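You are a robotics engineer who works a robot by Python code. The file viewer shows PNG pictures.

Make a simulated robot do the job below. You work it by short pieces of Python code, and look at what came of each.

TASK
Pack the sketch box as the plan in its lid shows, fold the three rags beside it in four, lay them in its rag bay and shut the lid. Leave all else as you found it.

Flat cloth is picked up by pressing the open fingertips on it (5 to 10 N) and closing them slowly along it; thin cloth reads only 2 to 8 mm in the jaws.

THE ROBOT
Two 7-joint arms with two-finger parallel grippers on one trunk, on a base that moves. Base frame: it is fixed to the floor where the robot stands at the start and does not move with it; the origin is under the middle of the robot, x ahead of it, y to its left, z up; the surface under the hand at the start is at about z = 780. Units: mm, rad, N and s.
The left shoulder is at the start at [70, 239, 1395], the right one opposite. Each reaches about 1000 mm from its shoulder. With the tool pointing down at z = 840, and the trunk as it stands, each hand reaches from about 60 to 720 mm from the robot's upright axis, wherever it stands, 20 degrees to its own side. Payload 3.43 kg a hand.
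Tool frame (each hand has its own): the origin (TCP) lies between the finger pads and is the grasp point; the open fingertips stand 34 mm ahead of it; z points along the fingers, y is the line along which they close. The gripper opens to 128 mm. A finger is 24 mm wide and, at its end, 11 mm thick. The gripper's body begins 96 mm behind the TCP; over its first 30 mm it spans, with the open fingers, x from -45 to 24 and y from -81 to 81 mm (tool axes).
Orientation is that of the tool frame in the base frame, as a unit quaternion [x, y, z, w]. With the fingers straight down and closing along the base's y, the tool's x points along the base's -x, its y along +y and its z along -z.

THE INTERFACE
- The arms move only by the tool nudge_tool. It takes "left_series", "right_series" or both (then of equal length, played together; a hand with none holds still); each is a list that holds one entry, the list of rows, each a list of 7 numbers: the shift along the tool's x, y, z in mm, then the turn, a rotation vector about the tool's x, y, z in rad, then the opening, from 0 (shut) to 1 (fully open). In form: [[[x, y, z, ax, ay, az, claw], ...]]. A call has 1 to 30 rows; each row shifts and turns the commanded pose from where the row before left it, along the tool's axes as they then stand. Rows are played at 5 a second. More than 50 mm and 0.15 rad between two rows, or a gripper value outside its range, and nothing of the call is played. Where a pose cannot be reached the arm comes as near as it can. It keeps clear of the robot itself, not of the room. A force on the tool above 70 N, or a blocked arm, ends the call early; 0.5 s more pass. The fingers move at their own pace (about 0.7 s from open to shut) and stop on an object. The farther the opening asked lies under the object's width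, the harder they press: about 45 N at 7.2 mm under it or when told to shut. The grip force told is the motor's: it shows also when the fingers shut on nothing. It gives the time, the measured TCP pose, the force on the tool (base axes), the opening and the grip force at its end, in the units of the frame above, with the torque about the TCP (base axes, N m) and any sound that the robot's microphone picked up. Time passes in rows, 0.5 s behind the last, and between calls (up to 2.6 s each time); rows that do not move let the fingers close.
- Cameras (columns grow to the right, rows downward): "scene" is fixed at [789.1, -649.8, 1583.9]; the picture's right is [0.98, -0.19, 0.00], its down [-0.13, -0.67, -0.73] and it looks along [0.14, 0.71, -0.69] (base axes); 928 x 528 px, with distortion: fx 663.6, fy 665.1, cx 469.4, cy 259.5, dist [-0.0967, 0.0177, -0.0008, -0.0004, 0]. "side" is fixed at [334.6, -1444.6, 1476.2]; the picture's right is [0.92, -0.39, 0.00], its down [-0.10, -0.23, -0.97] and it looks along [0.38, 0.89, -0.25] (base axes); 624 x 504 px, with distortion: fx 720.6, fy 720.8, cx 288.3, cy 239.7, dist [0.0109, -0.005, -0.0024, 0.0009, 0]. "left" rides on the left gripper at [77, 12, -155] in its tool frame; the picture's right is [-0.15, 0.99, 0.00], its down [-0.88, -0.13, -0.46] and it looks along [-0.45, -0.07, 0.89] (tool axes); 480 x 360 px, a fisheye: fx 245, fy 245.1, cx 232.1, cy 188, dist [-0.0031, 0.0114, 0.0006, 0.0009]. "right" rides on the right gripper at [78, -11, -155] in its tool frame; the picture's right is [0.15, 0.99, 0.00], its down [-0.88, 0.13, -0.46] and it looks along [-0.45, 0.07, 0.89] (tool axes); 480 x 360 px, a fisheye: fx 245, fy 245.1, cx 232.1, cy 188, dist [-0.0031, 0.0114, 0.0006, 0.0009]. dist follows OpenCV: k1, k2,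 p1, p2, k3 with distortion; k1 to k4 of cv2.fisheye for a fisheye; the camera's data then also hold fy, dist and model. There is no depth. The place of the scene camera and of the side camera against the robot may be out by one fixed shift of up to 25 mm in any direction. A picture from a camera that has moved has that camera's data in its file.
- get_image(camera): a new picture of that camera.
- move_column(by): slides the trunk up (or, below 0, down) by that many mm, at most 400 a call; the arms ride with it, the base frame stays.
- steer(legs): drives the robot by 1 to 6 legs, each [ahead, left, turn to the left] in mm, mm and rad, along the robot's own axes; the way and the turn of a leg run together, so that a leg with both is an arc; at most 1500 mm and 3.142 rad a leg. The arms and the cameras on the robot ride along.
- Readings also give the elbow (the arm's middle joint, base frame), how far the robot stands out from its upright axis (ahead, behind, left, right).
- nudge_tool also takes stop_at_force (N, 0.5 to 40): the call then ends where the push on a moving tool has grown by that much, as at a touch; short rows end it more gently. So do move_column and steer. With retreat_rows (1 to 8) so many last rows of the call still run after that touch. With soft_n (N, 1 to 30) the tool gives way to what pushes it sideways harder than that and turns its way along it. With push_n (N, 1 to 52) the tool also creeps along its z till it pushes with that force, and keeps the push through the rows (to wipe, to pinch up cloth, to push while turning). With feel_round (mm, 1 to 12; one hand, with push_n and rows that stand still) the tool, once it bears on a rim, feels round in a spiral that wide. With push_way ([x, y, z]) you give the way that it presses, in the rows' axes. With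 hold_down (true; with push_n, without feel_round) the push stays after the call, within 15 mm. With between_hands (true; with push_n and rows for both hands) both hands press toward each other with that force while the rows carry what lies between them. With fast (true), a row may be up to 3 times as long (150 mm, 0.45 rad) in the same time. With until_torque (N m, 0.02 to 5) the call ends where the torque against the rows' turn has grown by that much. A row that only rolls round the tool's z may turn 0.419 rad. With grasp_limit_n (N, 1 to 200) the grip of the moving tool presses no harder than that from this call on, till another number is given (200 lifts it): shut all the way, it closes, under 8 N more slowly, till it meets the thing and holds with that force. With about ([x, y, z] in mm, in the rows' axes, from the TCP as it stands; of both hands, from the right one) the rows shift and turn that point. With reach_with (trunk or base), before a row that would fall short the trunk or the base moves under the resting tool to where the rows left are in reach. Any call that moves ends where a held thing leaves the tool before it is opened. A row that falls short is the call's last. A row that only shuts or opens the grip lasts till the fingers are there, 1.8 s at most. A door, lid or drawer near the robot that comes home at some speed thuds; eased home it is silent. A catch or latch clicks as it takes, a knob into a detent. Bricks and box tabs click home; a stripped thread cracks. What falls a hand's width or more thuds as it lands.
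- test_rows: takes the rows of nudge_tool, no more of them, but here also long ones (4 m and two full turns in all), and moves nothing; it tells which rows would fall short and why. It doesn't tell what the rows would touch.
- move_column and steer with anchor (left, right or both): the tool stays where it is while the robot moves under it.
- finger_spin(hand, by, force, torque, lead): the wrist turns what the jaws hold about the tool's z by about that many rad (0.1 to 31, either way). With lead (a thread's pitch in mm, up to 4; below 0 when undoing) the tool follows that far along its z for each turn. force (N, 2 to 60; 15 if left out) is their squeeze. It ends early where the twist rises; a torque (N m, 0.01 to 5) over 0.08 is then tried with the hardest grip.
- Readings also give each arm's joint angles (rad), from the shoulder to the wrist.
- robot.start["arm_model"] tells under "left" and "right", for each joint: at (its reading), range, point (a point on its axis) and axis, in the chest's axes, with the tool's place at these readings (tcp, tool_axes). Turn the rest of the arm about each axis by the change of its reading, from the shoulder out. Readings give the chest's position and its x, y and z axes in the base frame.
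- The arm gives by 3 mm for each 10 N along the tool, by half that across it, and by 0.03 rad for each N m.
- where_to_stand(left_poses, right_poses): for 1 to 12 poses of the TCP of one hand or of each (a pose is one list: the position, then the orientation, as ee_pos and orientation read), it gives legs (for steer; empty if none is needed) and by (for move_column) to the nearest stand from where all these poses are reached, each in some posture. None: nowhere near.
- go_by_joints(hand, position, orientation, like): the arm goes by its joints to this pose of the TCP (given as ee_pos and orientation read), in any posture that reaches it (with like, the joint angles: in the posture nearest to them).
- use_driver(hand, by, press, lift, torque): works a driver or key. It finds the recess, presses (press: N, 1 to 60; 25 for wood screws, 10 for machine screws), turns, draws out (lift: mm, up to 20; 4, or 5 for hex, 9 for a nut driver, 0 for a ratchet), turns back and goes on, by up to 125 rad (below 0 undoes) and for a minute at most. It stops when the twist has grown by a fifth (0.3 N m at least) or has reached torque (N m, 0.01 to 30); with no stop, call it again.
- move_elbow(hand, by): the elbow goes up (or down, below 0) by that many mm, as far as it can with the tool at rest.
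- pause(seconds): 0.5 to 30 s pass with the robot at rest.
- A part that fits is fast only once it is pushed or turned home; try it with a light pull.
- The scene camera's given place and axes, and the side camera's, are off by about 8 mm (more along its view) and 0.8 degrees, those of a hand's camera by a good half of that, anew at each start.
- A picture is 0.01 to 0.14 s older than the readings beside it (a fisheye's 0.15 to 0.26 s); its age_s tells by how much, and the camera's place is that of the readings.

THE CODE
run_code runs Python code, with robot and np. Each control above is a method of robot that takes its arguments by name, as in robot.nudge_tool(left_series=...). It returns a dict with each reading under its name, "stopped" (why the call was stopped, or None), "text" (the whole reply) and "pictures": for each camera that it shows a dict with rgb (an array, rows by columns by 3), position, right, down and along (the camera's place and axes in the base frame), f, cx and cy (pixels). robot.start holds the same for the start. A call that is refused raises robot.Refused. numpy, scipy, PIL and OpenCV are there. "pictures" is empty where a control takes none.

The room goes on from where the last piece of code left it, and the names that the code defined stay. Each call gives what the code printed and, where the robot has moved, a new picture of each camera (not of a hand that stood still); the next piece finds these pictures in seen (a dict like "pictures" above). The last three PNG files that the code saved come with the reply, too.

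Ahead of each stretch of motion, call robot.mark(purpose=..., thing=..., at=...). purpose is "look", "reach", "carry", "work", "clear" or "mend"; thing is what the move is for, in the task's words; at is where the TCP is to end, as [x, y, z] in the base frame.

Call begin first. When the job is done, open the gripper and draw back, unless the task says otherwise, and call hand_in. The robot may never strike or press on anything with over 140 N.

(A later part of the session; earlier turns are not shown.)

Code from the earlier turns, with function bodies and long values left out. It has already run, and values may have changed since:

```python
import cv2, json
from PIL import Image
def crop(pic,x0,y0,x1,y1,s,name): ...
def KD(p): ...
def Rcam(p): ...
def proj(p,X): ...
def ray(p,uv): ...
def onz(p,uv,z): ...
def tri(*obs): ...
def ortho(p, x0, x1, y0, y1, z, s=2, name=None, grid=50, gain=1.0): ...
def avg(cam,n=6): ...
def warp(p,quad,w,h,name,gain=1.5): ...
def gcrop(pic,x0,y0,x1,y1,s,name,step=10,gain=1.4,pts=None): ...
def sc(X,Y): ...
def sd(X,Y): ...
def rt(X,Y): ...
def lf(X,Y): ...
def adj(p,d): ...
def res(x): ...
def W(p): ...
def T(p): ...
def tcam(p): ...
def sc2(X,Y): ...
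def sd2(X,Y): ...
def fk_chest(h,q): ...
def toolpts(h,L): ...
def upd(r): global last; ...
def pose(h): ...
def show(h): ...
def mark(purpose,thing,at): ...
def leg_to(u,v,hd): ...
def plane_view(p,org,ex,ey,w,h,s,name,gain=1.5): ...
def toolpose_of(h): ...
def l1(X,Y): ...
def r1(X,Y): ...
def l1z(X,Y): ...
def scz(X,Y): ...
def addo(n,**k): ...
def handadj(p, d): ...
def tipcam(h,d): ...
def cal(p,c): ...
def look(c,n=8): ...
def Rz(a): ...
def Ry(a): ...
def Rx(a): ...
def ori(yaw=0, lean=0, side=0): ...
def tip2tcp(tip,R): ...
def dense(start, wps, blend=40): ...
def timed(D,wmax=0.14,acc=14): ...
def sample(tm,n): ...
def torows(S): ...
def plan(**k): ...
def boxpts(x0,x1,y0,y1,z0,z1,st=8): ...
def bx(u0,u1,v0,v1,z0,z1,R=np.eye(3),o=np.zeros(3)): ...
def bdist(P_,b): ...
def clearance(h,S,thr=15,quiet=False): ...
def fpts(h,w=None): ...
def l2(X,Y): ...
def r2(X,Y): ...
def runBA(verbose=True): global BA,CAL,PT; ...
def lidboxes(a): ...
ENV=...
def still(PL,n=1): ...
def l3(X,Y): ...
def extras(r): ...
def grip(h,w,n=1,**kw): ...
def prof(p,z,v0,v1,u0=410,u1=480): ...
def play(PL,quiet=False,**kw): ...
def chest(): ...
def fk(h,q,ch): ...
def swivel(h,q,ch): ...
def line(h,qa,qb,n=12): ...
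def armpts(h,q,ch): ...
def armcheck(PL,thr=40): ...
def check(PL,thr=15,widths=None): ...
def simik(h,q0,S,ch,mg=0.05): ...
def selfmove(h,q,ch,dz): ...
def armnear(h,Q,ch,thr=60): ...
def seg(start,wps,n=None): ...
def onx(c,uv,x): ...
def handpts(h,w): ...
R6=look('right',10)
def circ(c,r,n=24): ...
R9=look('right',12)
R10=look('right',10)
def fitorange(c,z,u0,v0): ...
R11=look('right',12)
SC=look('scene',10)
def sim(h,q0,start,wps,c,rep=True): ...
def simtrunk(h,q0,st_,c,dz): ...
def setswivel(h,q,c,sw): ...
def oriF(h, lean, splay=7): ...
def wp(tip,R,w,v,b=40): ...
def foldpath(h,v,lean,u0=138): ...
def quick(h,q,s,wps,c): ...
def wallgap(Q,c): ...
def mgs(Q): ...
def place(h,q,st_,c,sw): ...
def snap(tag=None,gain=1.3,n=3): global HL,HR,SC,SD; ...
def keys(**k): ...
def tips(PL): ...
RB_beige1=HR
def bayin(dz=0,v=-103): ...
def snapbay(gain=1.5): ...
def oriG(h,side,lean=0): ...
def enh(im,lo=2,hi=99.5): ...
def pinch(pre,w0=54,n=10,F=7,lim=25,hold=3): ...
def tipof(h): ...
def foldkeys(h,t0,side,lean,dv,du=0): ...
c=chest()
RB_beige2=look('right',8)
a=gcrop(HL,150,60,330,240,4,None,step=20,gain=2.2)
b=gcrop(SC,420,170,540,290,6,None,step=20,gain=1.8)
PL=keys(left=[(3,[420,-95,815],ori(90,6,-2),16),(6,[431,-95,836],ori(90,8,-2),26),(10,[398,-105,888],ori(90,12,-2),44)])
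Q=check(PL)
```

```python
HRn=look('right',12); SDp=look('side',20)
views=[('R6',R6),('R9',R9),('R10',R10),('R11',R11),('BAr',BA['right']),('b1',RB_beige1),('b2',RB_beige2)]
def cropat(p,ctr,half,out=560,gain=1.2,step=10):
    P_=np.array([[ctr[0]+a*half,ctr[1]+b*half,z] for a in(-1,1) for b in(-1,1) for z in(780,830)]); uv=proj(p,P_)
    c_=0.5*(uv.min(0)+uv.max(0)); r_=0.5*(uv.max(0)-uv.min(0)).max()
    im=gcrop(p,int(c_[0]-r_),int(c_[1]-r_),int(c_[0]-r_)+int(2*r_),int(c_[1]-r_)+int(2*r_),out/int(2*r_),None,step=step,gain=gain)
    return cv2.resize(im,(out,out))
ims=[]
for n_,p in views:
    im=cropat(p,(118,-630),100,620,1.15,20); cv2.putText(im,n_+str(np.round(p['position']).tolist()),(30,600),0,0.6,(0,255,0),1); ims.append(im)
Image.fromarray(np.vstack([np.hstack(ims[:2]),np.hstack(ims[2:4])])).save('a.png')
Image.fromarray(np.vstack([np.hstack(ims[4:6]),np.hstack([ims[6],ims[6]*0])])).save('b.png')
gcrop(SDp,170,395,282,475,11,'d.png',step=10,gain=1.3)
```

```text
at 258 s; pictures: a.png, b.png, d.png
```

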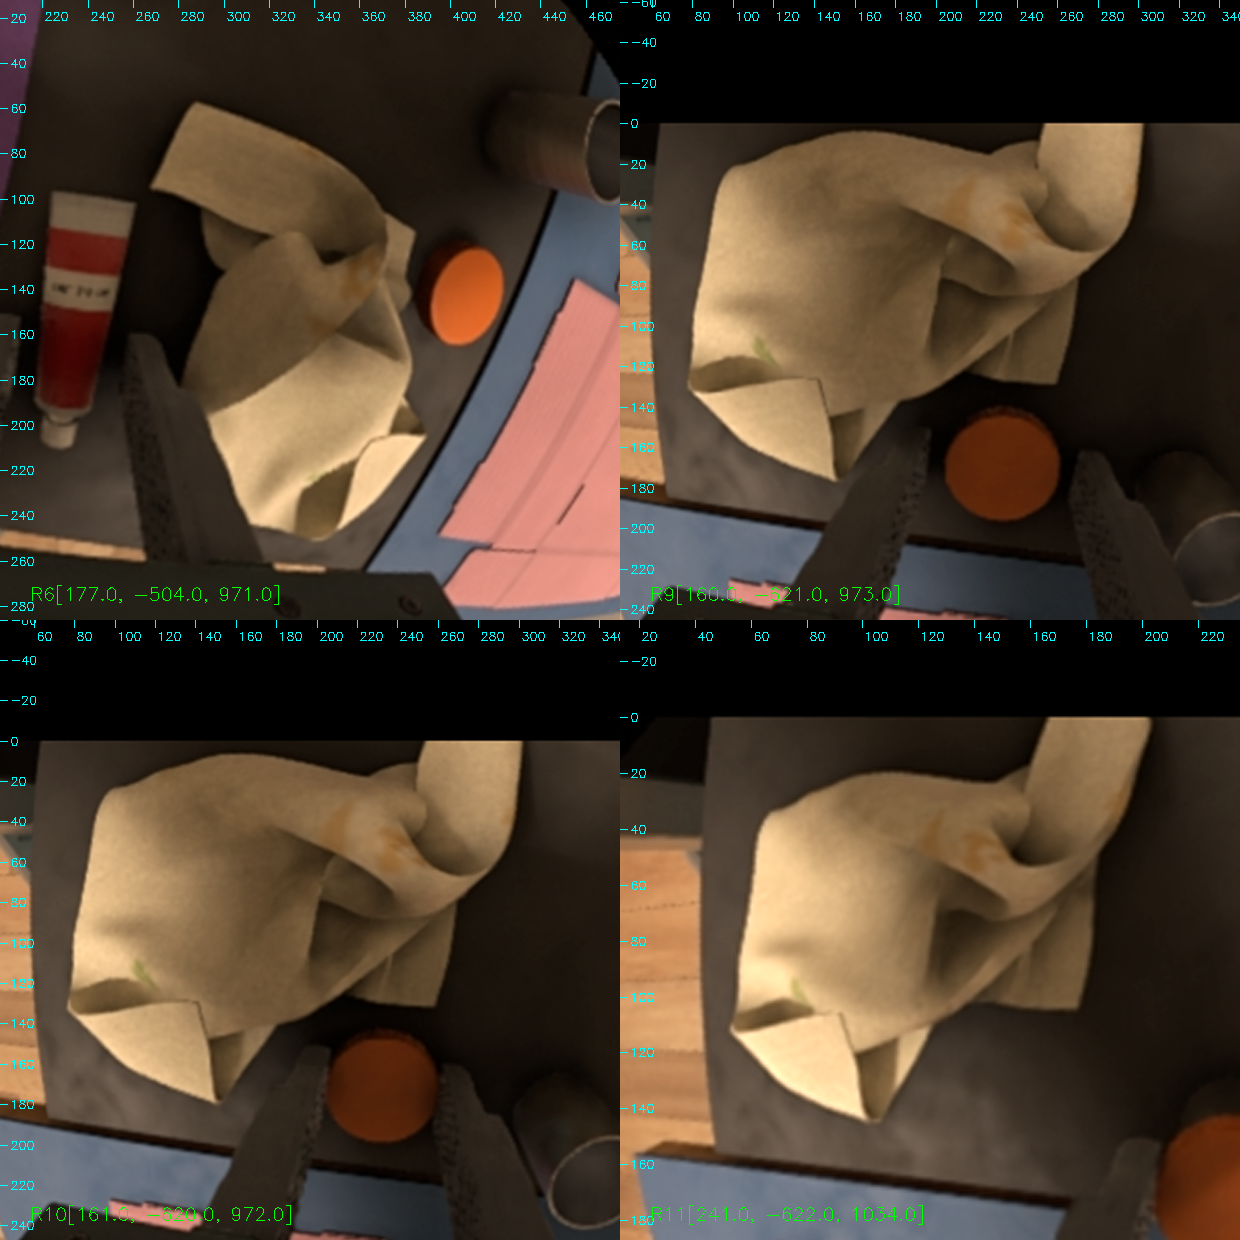

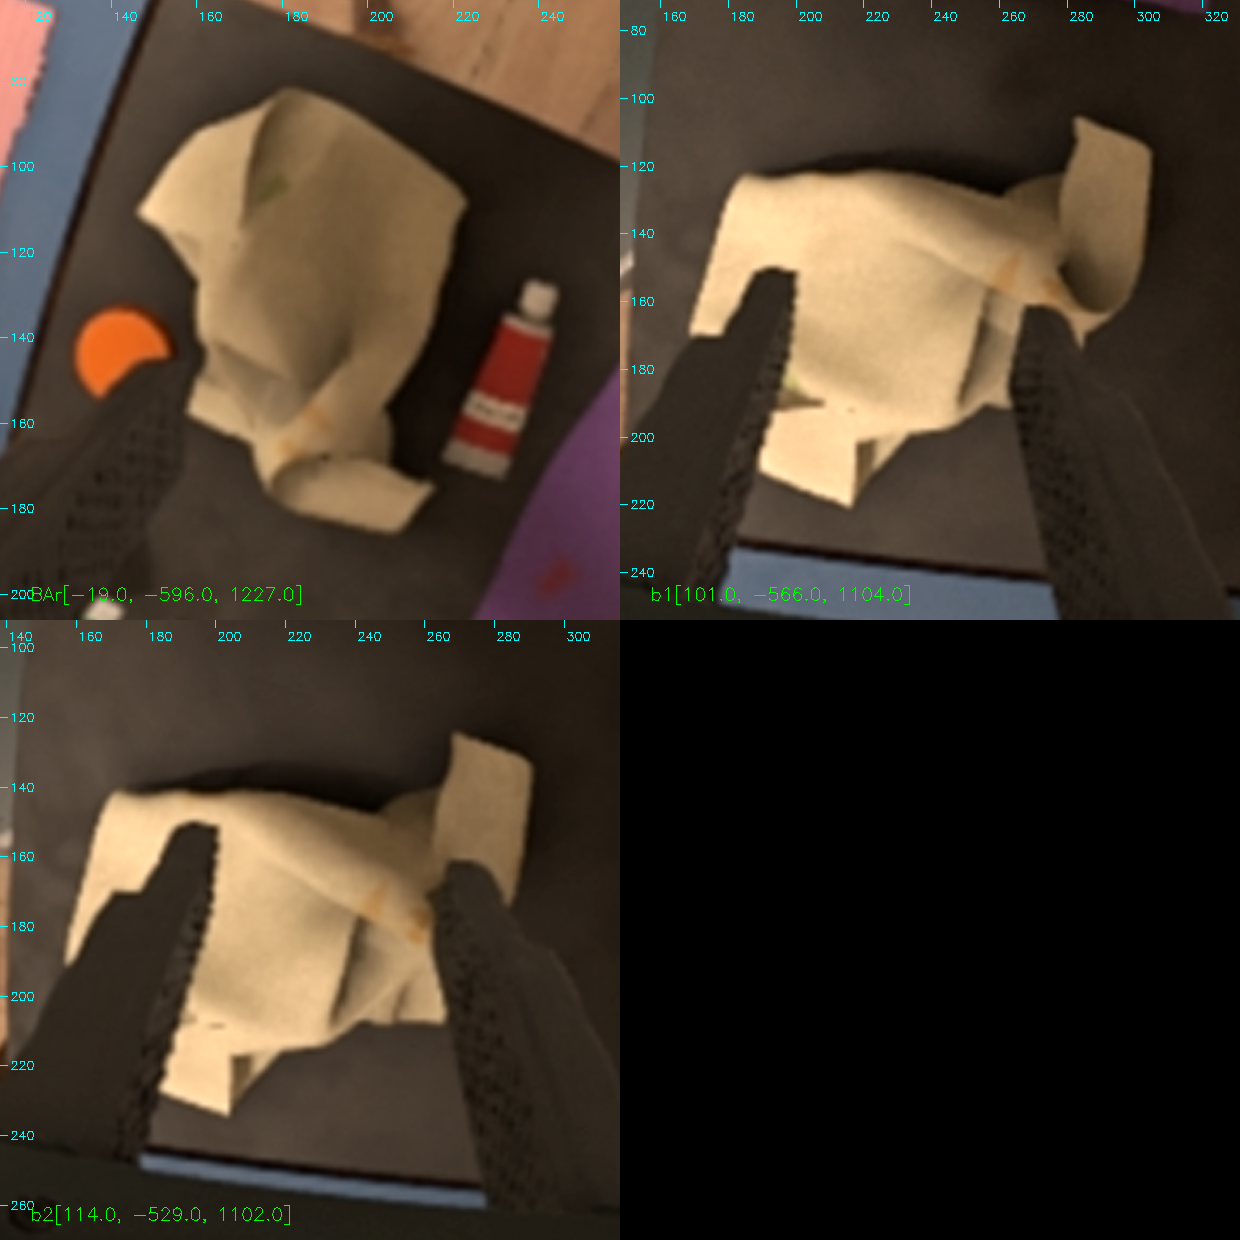

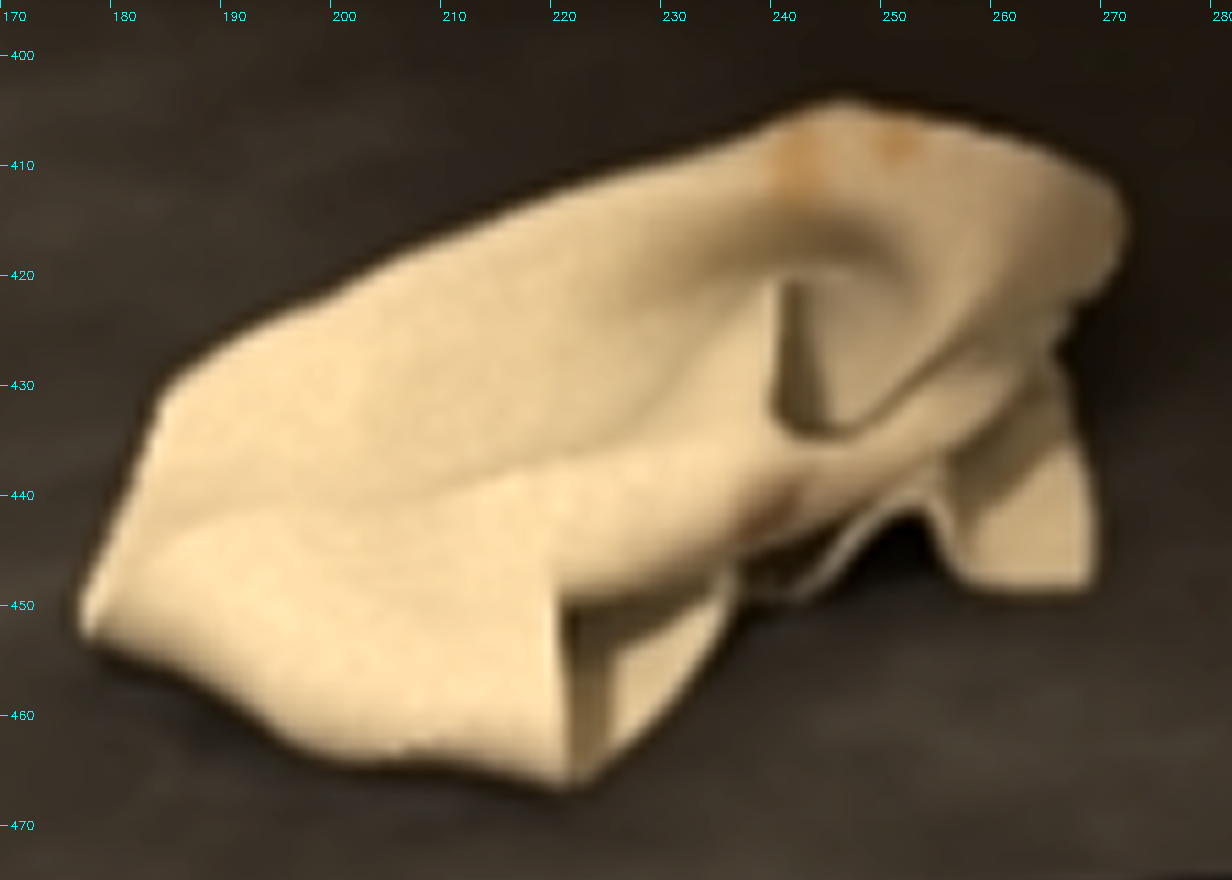

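```python
a=gcrop(R6,255,45,385,145,7,None,step=10,gain=1.5); b=gcrop(RB_beige1,255,95,320,178,8.43,None,step=10,gain=1.3)
h_=min(a.shape[0],b.shape[0]); Image.fromarray(np.hstack([a[:h_],b[:h_]])).save('a.png')
a=gcrop(HRn,240,115,305,185,10,None,step=10,gain=1.3); b=gcrop(look('scene',12),370,505,430,528,12,None,step=10,gain=1.3)
cv_=np.zeros((700,650+720,3),np.uint8); cv_[:700,:650]=a[:700,:650]; cv_[:b.shape[0],650:650+b.shape[1]]=b
Image.fromarray(cv_).save('b.png')
gcrop(R9,70,0,305,185,5.5,'c.png',step=10,gain=1.4)
```

```text
at 258 s; pictures: a.png, b.png, c.png
```

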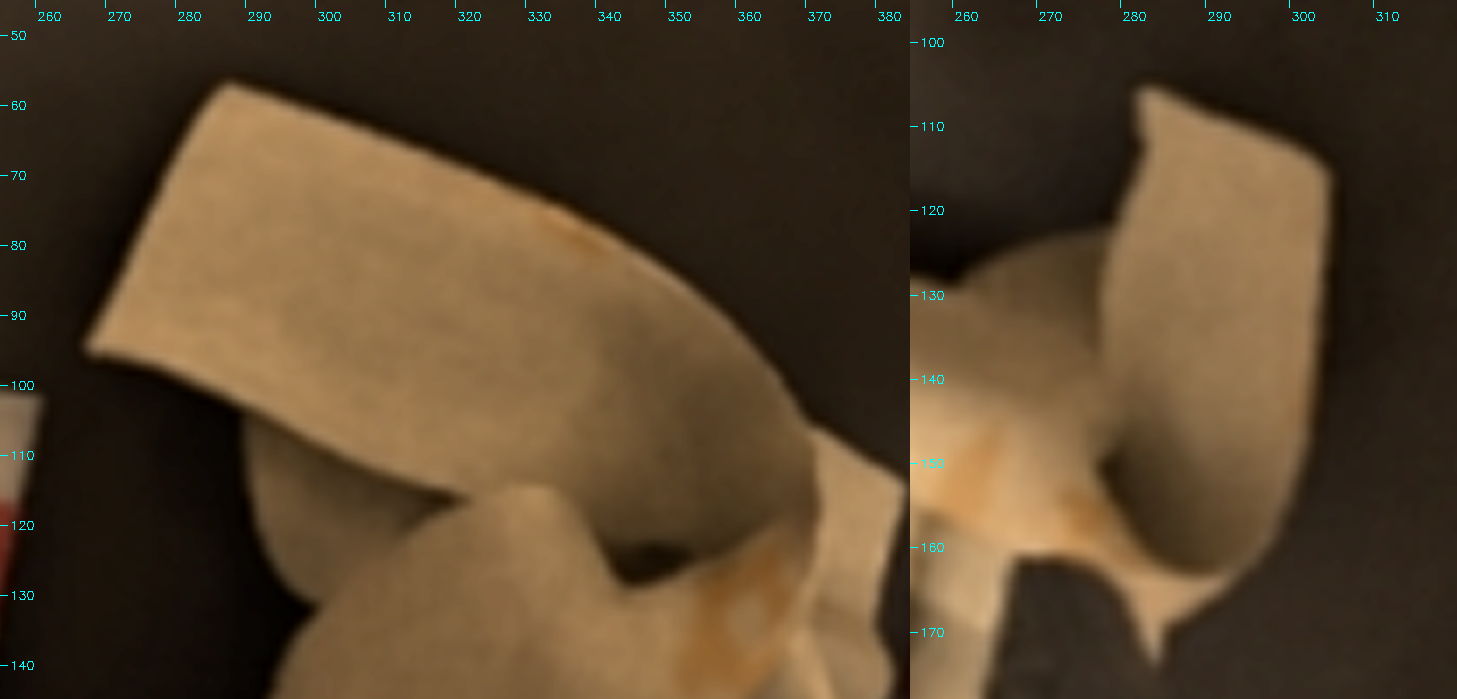

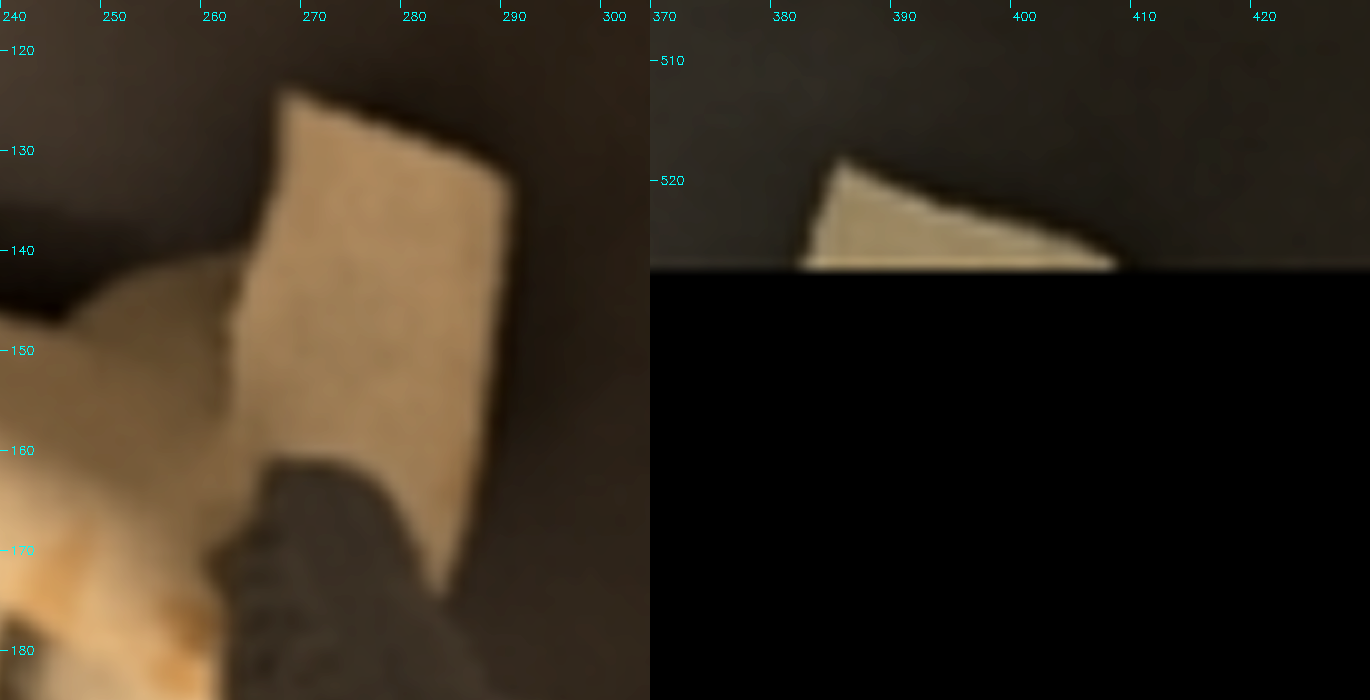

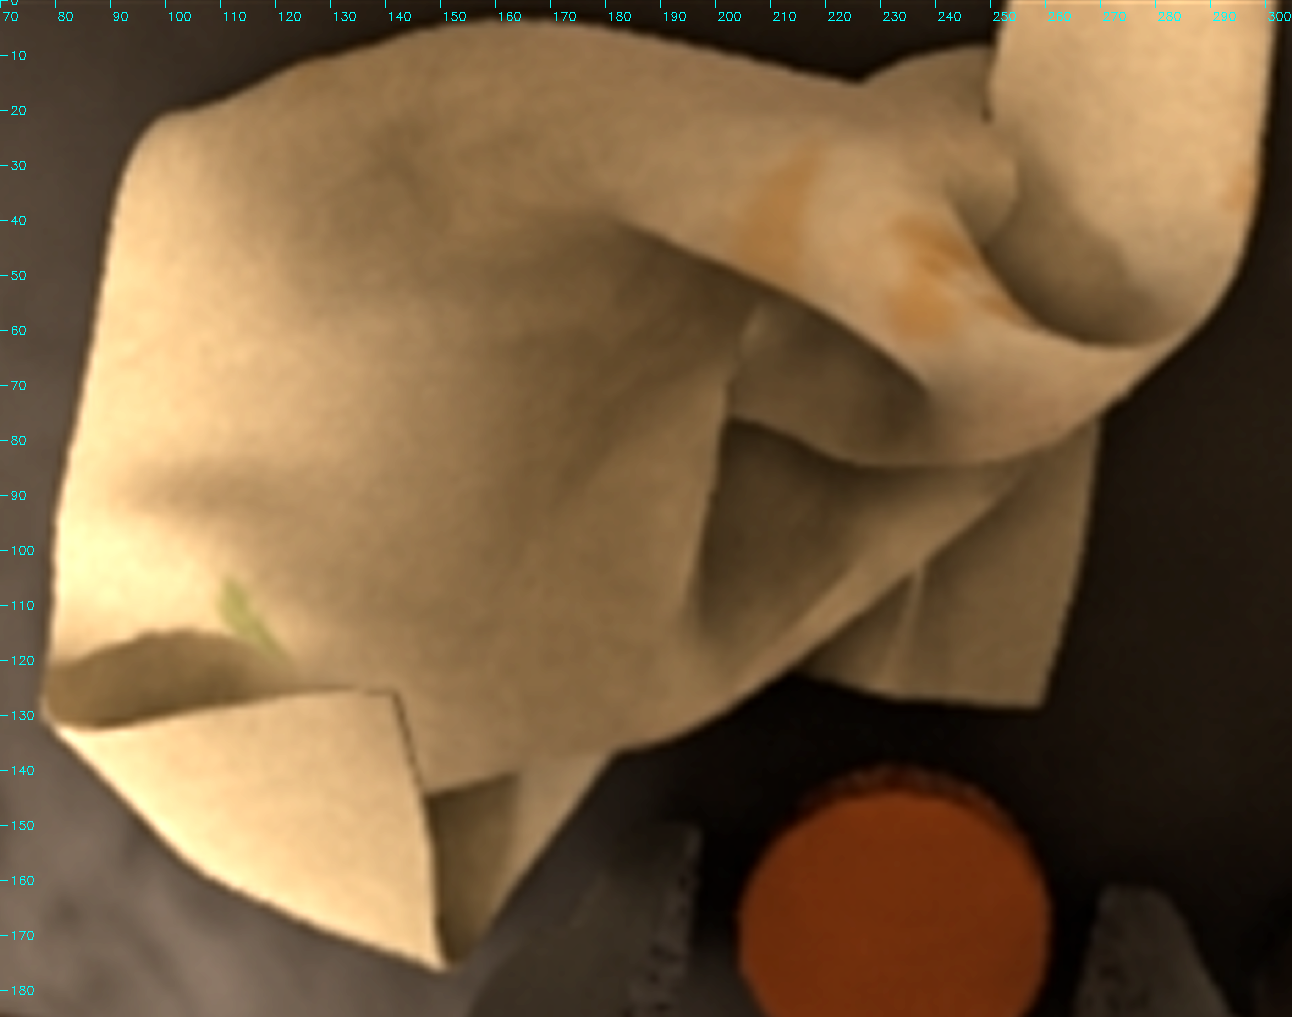

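```python
SCp=look('scene',8)
print('A tip',tri((R6,(267.3,94.8)),(RB_beige1,(282.3,105.3)),(HRn,(268,123.7)),(SCp,(385.8,518.2))))
print('A fold end',tri((R6,(287,56.5)),(RB_beige1,(304.7,115)),(HRn,(291,132.7))))
print('A edge at heap',onz(R6,(320,116),795),onz(RB_beige1,(277.5,135),795),onz(RB_beige1,(277.5,135),805))
print('B',tri((R9,(259.3,128.5)),(R6,(384.5,114.5)),(SDp,(269.2,448.5))))
print('C tip',tri((R9,(141.8,125.5)),(SDp,(220.3,449))))
print('C fold1',tri((R9,(151,176.5)),(SDp,(222,467))))
print('C fold2',tri((R9,(78,130)),(SDp,(177.5,452))))
print('arch',tri((R9,(236,113)),(SDp,(253,440))))
print('peak',tri((R9,(212,38)),(SDp,(242.5,409)),(RB_beige1,(262,151))))
print('TL',tri((R9,(97,22)),(RB_beige1,(184,123)),(SDp,(185,430.5))))
```

```text
A tip (array([ 167. , -543.6,  795.2]), [array([ 0.1, -0.4]), array([ 0.3, -0.5]), array([0.2, 0.1]), array([-0.8,  0.5])])
A fold end (array([ 198.8, -550.1,  792.4]), [array([ 0.3, -0.5]), array([-0. , -0.4]), array([-0.3,  0.3])])
A edge at heap [[ 163.6 -588.3  795. ]] [[ 167. -583.  795.]] [[ 164.9 -582.4  805. ]]
B (array([ 187.8, -661.2,  779.6]), [array([-0.9, -1.6]), array([ 1.7, -0.8]), array([-0.3,  0.3])])
C tip (array([ 100.4, -669.8,  791.4]), [array([5. , 0.9]), array([-2.3, -0.7])])
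C fold1 (array([ 104.8, -716.1,  784.8]), [array([1.9, 0.3]), array([-1. , -0.2])])
C fold2 (array([  33.7, -677.5,  792.4]), [array([-1.6, -0.2]), array([0.7, 0.5])])
arch (array([ 164.4, -650.7,  792.3]), [array([-4.4, -0.8]), array([ 1.9, -0.2])])
peak (array([ 145.6, -602.5,  826.9]), [array([-0.4, -0.1]), array([0.1, 0. ]), array([0.1, 0. ])])
TL (array([  43.1, -585.5,  780.4]), [array([-0.4,  0. ]), array([-1.4, -0.3]), array([1.2, 0.2])])
at 258 s; pictures: none, as the robot has not moved
```

```python
ENV['rag']=(np.array([30.,-718,780]),np.array([200.,-580,830]),np.eye(3),np.zeros(3))
RA=ori(90,50,0); yA=np.array([np.cos(np.radians(50)),0,np.sin(np.radians(50))])
def tipA(u_edge,z_low,w=30,v=-549): 
    # tip centre so that the lower finger's inner edge is at u_edge and its lowest edge at z_low
    return np.array([u_edge+w/2*yA[0],v,z_low+(w/2+11)*yA[2]])
print(tipA(155,784))
PL=keys(left=[(7,[300,-230,905],ori(90,22,0),40),(15,[165,-470,870],ori(90,42,0),32),(19,[150,-540,830],RA,30),(23,tipA(152,785),RA,30)],
        right=[(12,[300,-640,895],oriG('right',8,0),54)])
Q=check(PL); print(wallgap(Q['left'],c))
```

```text
[ 164.6 -549.   803.9]
left max step 40.7 0.048
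right max step 23.0 0.0
left 23 rows; near: {('fing', 'table'): (5.0, 23.0), ('body', 'rag'): (14.9, 23.0)}
right 23 rows; near: {}
  left arm near {} limit margins [0.69, 0.05, 2.14, 0.42, 1.88, 0.31, 0.75] end q [-0.4, -0.35, -0.42, 1.63, -0.99, -0.62, 2.25] elbow [-348.4 -414.7 1068.6]
  right arm near {} limit margins [1.83, 0.98, 0.83, 0.44, 0.65, 0.74, 2.48] end q [1.13, 0.58, -1.67, 1.57, -1.88, 1.12, -0.52] elbow [ 118.3 -939.6 1284.4]
  between arms (129, 22)
every row is in reach
54
at 258 s; pictures: scene, side
```

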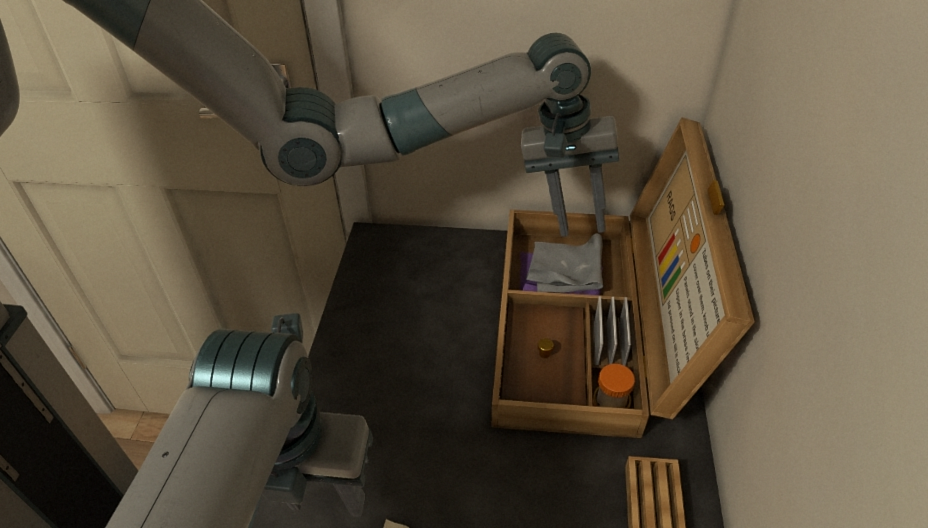

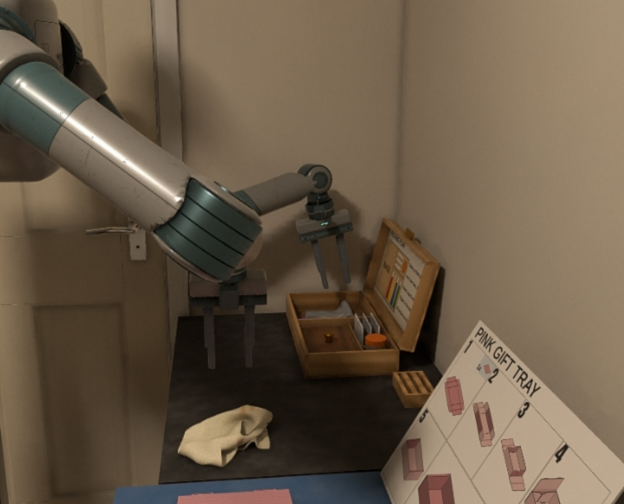

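```python
az=-35; RA=Rz(az)@ori(90,50,0); dA=np.array([np.cos(np.radians(az)),np.sin(np.radians(az)),0]); A0=np.array([167.,-543.6,0])
c50,s50=np.cos(np.radians(50)),np.sin(np.radians(50))
def tipA(s_edge,z_low,w=30):
    # lower finger's inner edge s_edge mm past the corner along dA; its lowest edge at z_low
    return A0+dA*(s_edge+w/2*c50)+np.array([0,0,z_low+(w/2+11)*s50])
PL=keys(left=[(7,[300,-230,905],Rz(-10)@ori(90,22,0),40),(14,[170,-450,865],Rz(-27)@ori(90,42,0),32),(18,tipA(-32,805),RA,30),(22,tipA(-14,785),RA,30)],
        right=[(12,[300,-640,895],oriG('right',8,0),54)])
Q=check(PL); print(wallgap(Q['left'],c))
```

```text
left max step 41.8 0.073
right max step 23.0 0.0
left 22 rows; near: {('fing', 'table'): (5.0, 22.0)}
right 22 rows; near: {}
  left arm near {} limit margins [0.77, 0.23, 2.26, 0.41, 2.68, 0.3, 1.7] end q [-0.33, -0.14, -0.31, 1.78, 0.18, -0.69, 1.02] elbow [-330.6 -325.6 1037.1]
  right arm near {} limit margins [1.83, 0.98, 0.83, 0.44, 0.65, 0.74, 2.48] end q [1.13, 0.58, -1.67, 1.57, -1.88, 1.12, -0.52] elbow [ 118.3 -939.6 1284.4]
  between arms (135, 22)
every row is in reach
54
at 258 s; pictures: scene, side
```

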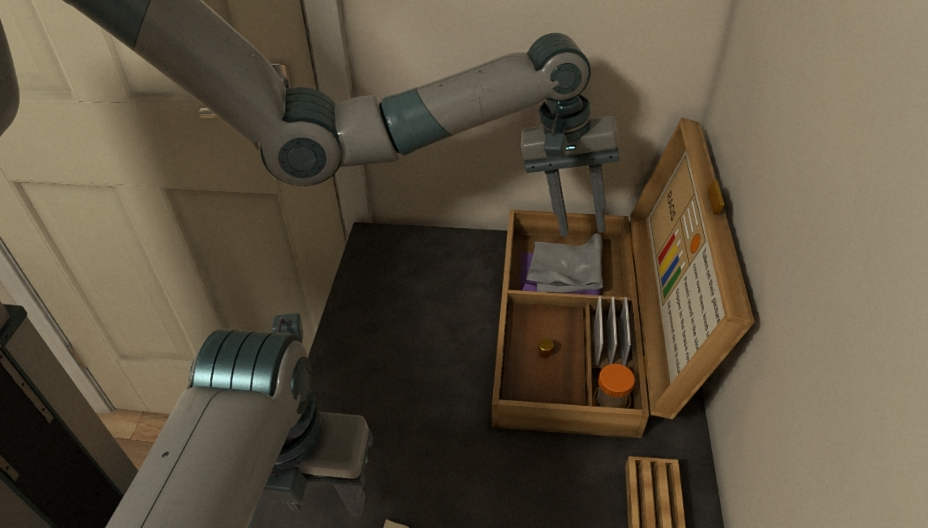

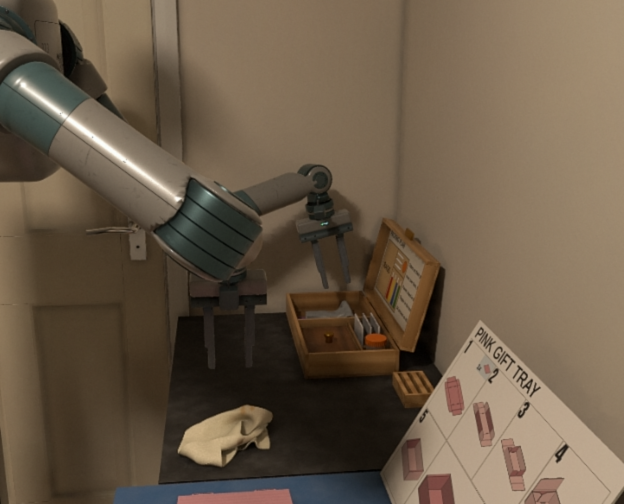

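```python
mark('reach','beige rag (corner)',tip2tcp(tipA(12,790),RA))
r=play(still(PL,1))
HL=look('left',8); HR=look('right',8); SD=look('side',8); SC=look('scene',8)
a=gcrop(HL,130,60,330,240,4,None,step=10,gain=1.4,pts=proj(HL,np.array([[167,-543.6,795.2],[198.8,-550.1,792.4]]))); b=gcrop(HR,40,40,240,220,4,None,step=10,gain=1.4,pts=proj(HR,np.array([[167,-543.6,795.2],[198.8,-550.1,792.4]])))
Image.fromarray(np.hstack([a,b])).save('h.png')
```

```text
err [ 0.3 -0.2 -0.6] [0.1 0.  0.1] left tcp [ 142.4 -526.4  826.2] z [0.628, -0.438, -0.644] y [-0.528, 0.368, -0.765] w 29.1 gf 0.0 F [ 0.5 -0.3 -0.7] elbow [-325.7 -318.  1035. ] q [-0.32, -0.12, -0.33, 1.77, 0.17, -0.69, 1.07]
  err [-0.3 -0.6  0.2] [ 0.1 -0.1 -0. ] right tcp [ 299.7 -645.3  928.9] z [0.002, 0.14, -0.99] y [1.0, -0.001, 0.002] w 53.6 gf 0.1 F [-0.5  0.3 -0.5] elbow [ 119.6 -940.  1283. ] q [1.13, 0.57, -1.66, 1.57, -1.89, 1.13, -0.52]
at 263 s; pictures: scene, right, left, side, h.png
```

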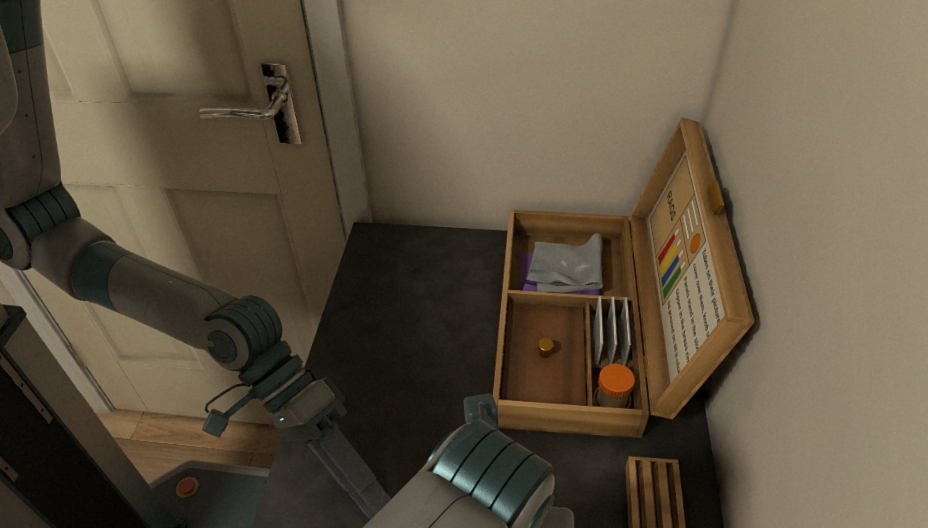

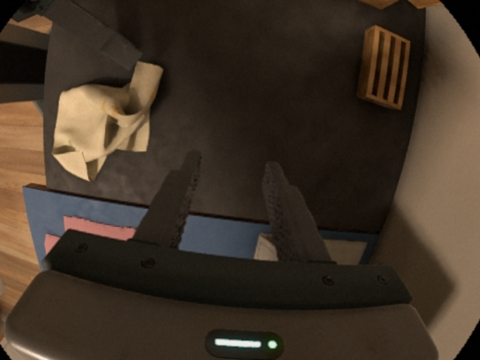

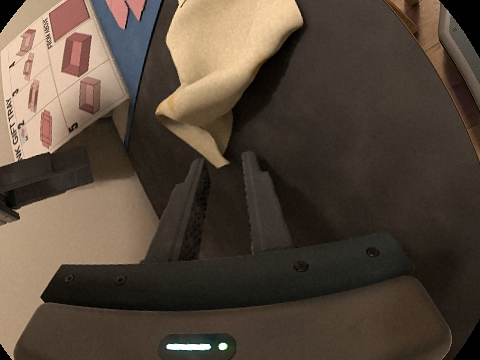

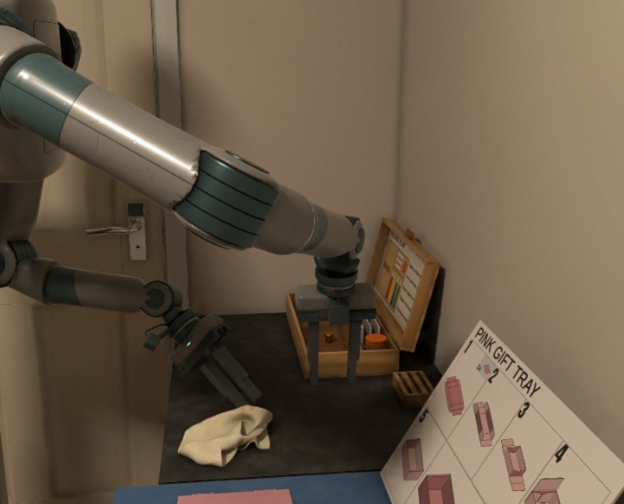

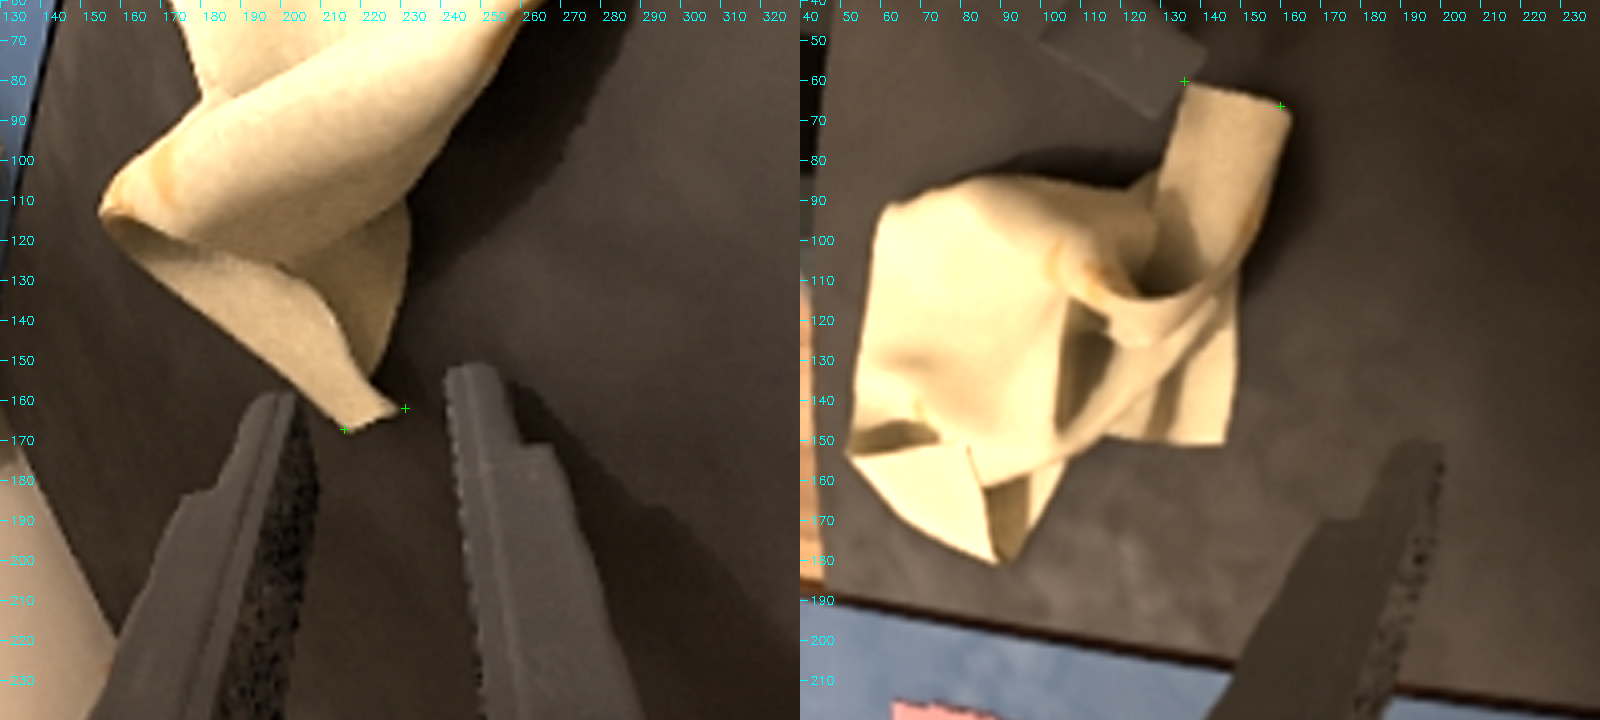

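```python
PL=keys(left=[(2,tipA(-4,782.6),RA,30),(5,tipA(12,783.5),RA,30)]); Q=check(PL)
r=play(still(PL,1))
HL=look('left',8); HR=look('right',8)
a=gcrop(HL,130,60,330,240,4,None,step=10,gain=1.4); b=gcrop(HR,90,20,190,110,8,None,step=10,gain=1.4)
Image.fromarray(np.hstack([a,b])).save('h.png')
```

```text
left max step 6.6 0.001
left 5 rows; near: {('fing', 'table'): (2.6, 2.0), ('fing', 'rag'): (4.6, 5.0)}
  left arm near {} limit margins [0.83, 0.25, 2.24, 0.74, 2.7, 1.32, 1.93] end q [-0.27, -0.15, -0.33, 1.72, 0.15, -0.69, 1.07] elbow [-305.5 -331.7 1032. ]
  between arms (115, 5)
every row is in reach
  err [ 0.2 -0.1 -1. ] [0.  0.1 0.2] left tcp [ 163.6 -541.2  824.3] z [0.628, -0.437, -0.644] y [-0.529, 0.367, -0.765] w 29.1 gf 0.0 F [ 0.3 -0.4 -0.9] elbow [-299.1 -316.2 1028. ] q [-0.26, -0.11, -0.38, 1.72, 0.12, -0.68, 1.16]
at 265 s; pictures: scene, left, side, h.png
```

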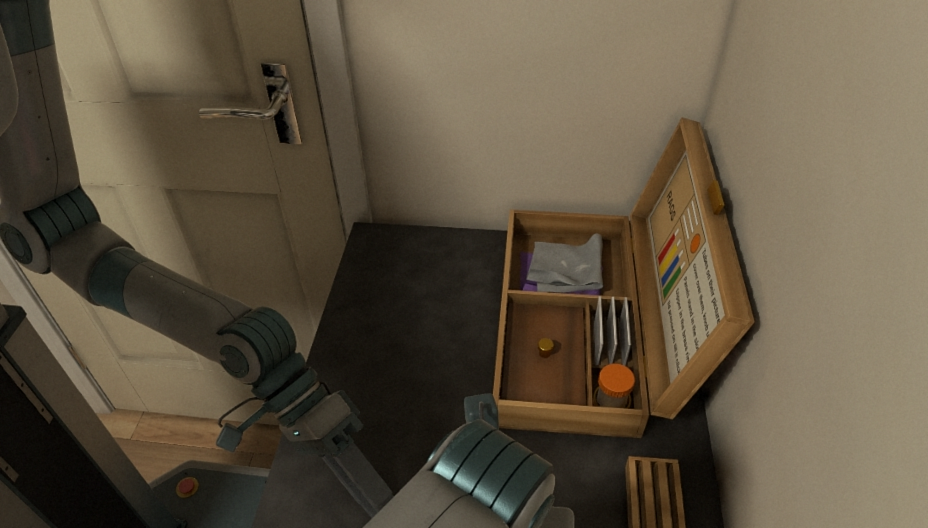

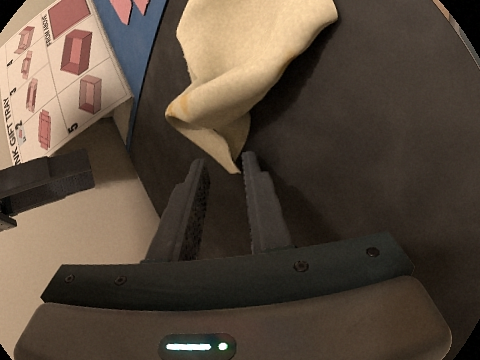

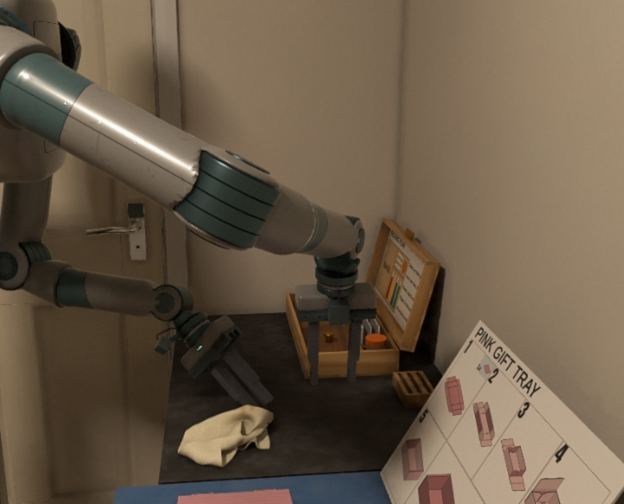

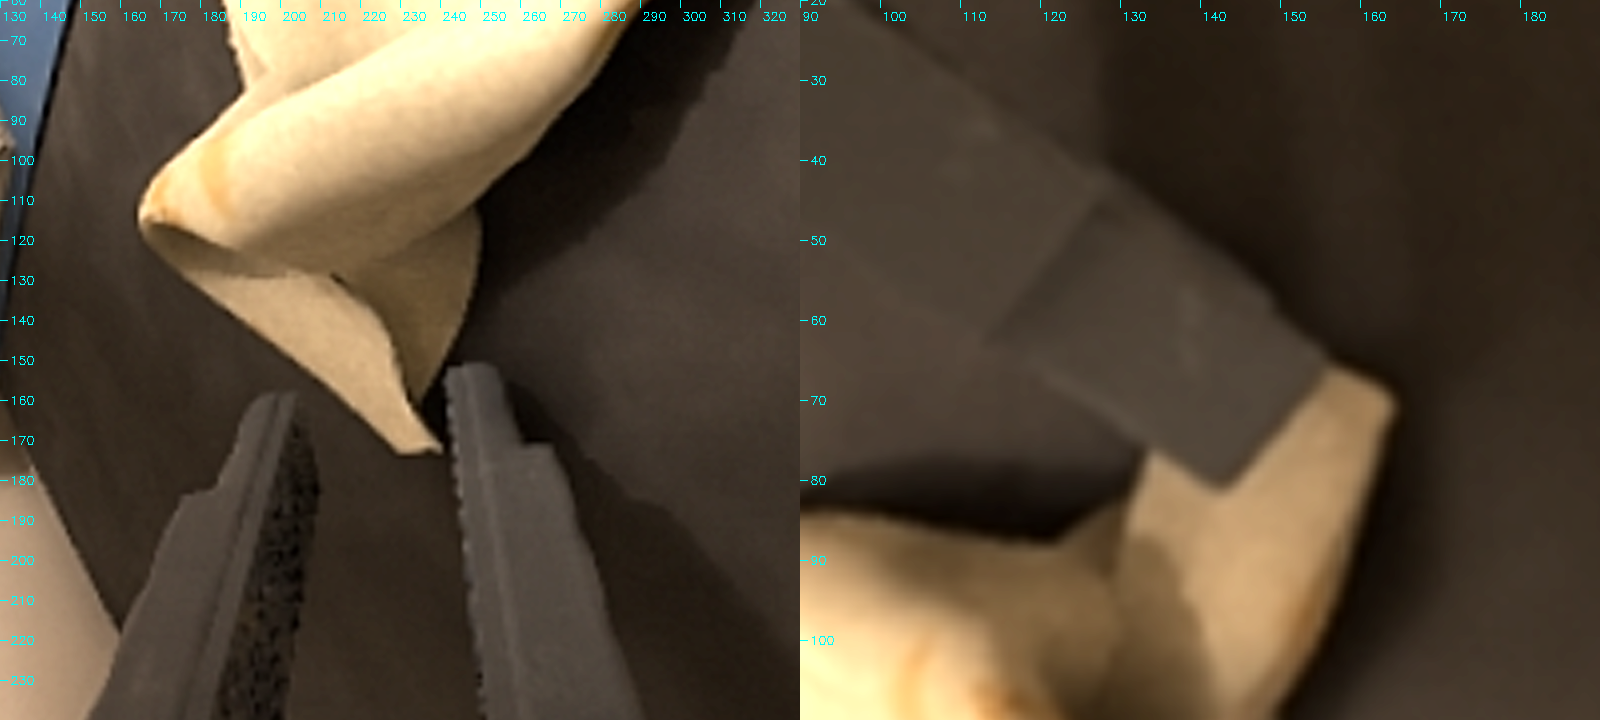

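```python
def intool(h,cam,uv,axis,val):
    p,R=pose(h); o=R.T@(cam['position']-p); d=R.T@ray(cam,uv)[0]; t=(val-o[axis])/d[axis]; return o+t*d
p,R=pose('left')
for x in (-8,-4,0,4,8): 
    q=intool('left',HL,(240,173),0,x); print(x,q,p+R@q)
print('orig corner in tool',R.T@(np.array([167,-543.6,795.2])-p))
print('fold end',tri((HL,(229,173.5)),(HR,(164.3,70.5))))
print('pad tip corners px',proj(HL,np.array([p+R@np.array([x,14.5,34]) for x in(12,0,-12)])))
```

```text
-8 [-8.  10.9 35.3] [ 184.6 -546.1  793.3]
-4 [-4.  11.2 26.2] [ 176.4 -545.3  798.9]
0 [ 0.  11.5 17.2] [ 168.3 -544.5  804.5]
4 [ 4.  11.7  8.1] [ 160.2 -543.7  810.1]
8 [ 8. 12. -1.] [ 152.1 -543.   815.7]
orig corner in tool [-0.  19.6 21.9]
fold end (array([ 204.9, -553.2,  790. ]), [array([-0.4, -1.1]), array([ 0.2, -0.8])])
pad tip corners px [[241.1 150.6]
 [243.1 164.3]
 [244.9 177.3]]
at 265 s; pictures: none, as the robot has not moved
```

```python
t0=tipof('left')
PL=keys(left=[(2,t0+np.array([0,0,5.])+dA*0,RA,24),(4,t0+np.array([0,0,3.])+dA*1+RA[:,2]*3,RA,12),(6,t0+np.array([0,0,2.])+RA[:,2]*5,RA,0)])
r=play(still(PL,3),grasp_limit_n=35)
HL=look('left',8); HR=look('right',8)
a=gcrop(HL,130,60,330,240,4,None,step=10,gain=1.4); b=gcrop(HR,90,20,190,110,8,None,step=10,gain=1.4)
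Image.fromarray(np.hstack([a,b])).save('h.png')
```

```text
left max step 2.9 0.002
  err [0.1 0.3 0.4] [-0.1  0.3 -0.3] left tcp [ 166.9 -543.   823.5] z [0.622, -0.444, -0.646] y [-0.529, 0.37, -0.764] w 1.7 gf 44.9 F [ 0.2  0.1 -1.2] elbow [-294.3 -314.7 1027. ] q [-0.24, -0.11, -0.38, 1.7, 0.13, -0.69, 1.16]
at 267 s; pictures: scene, left, side, h.png
```

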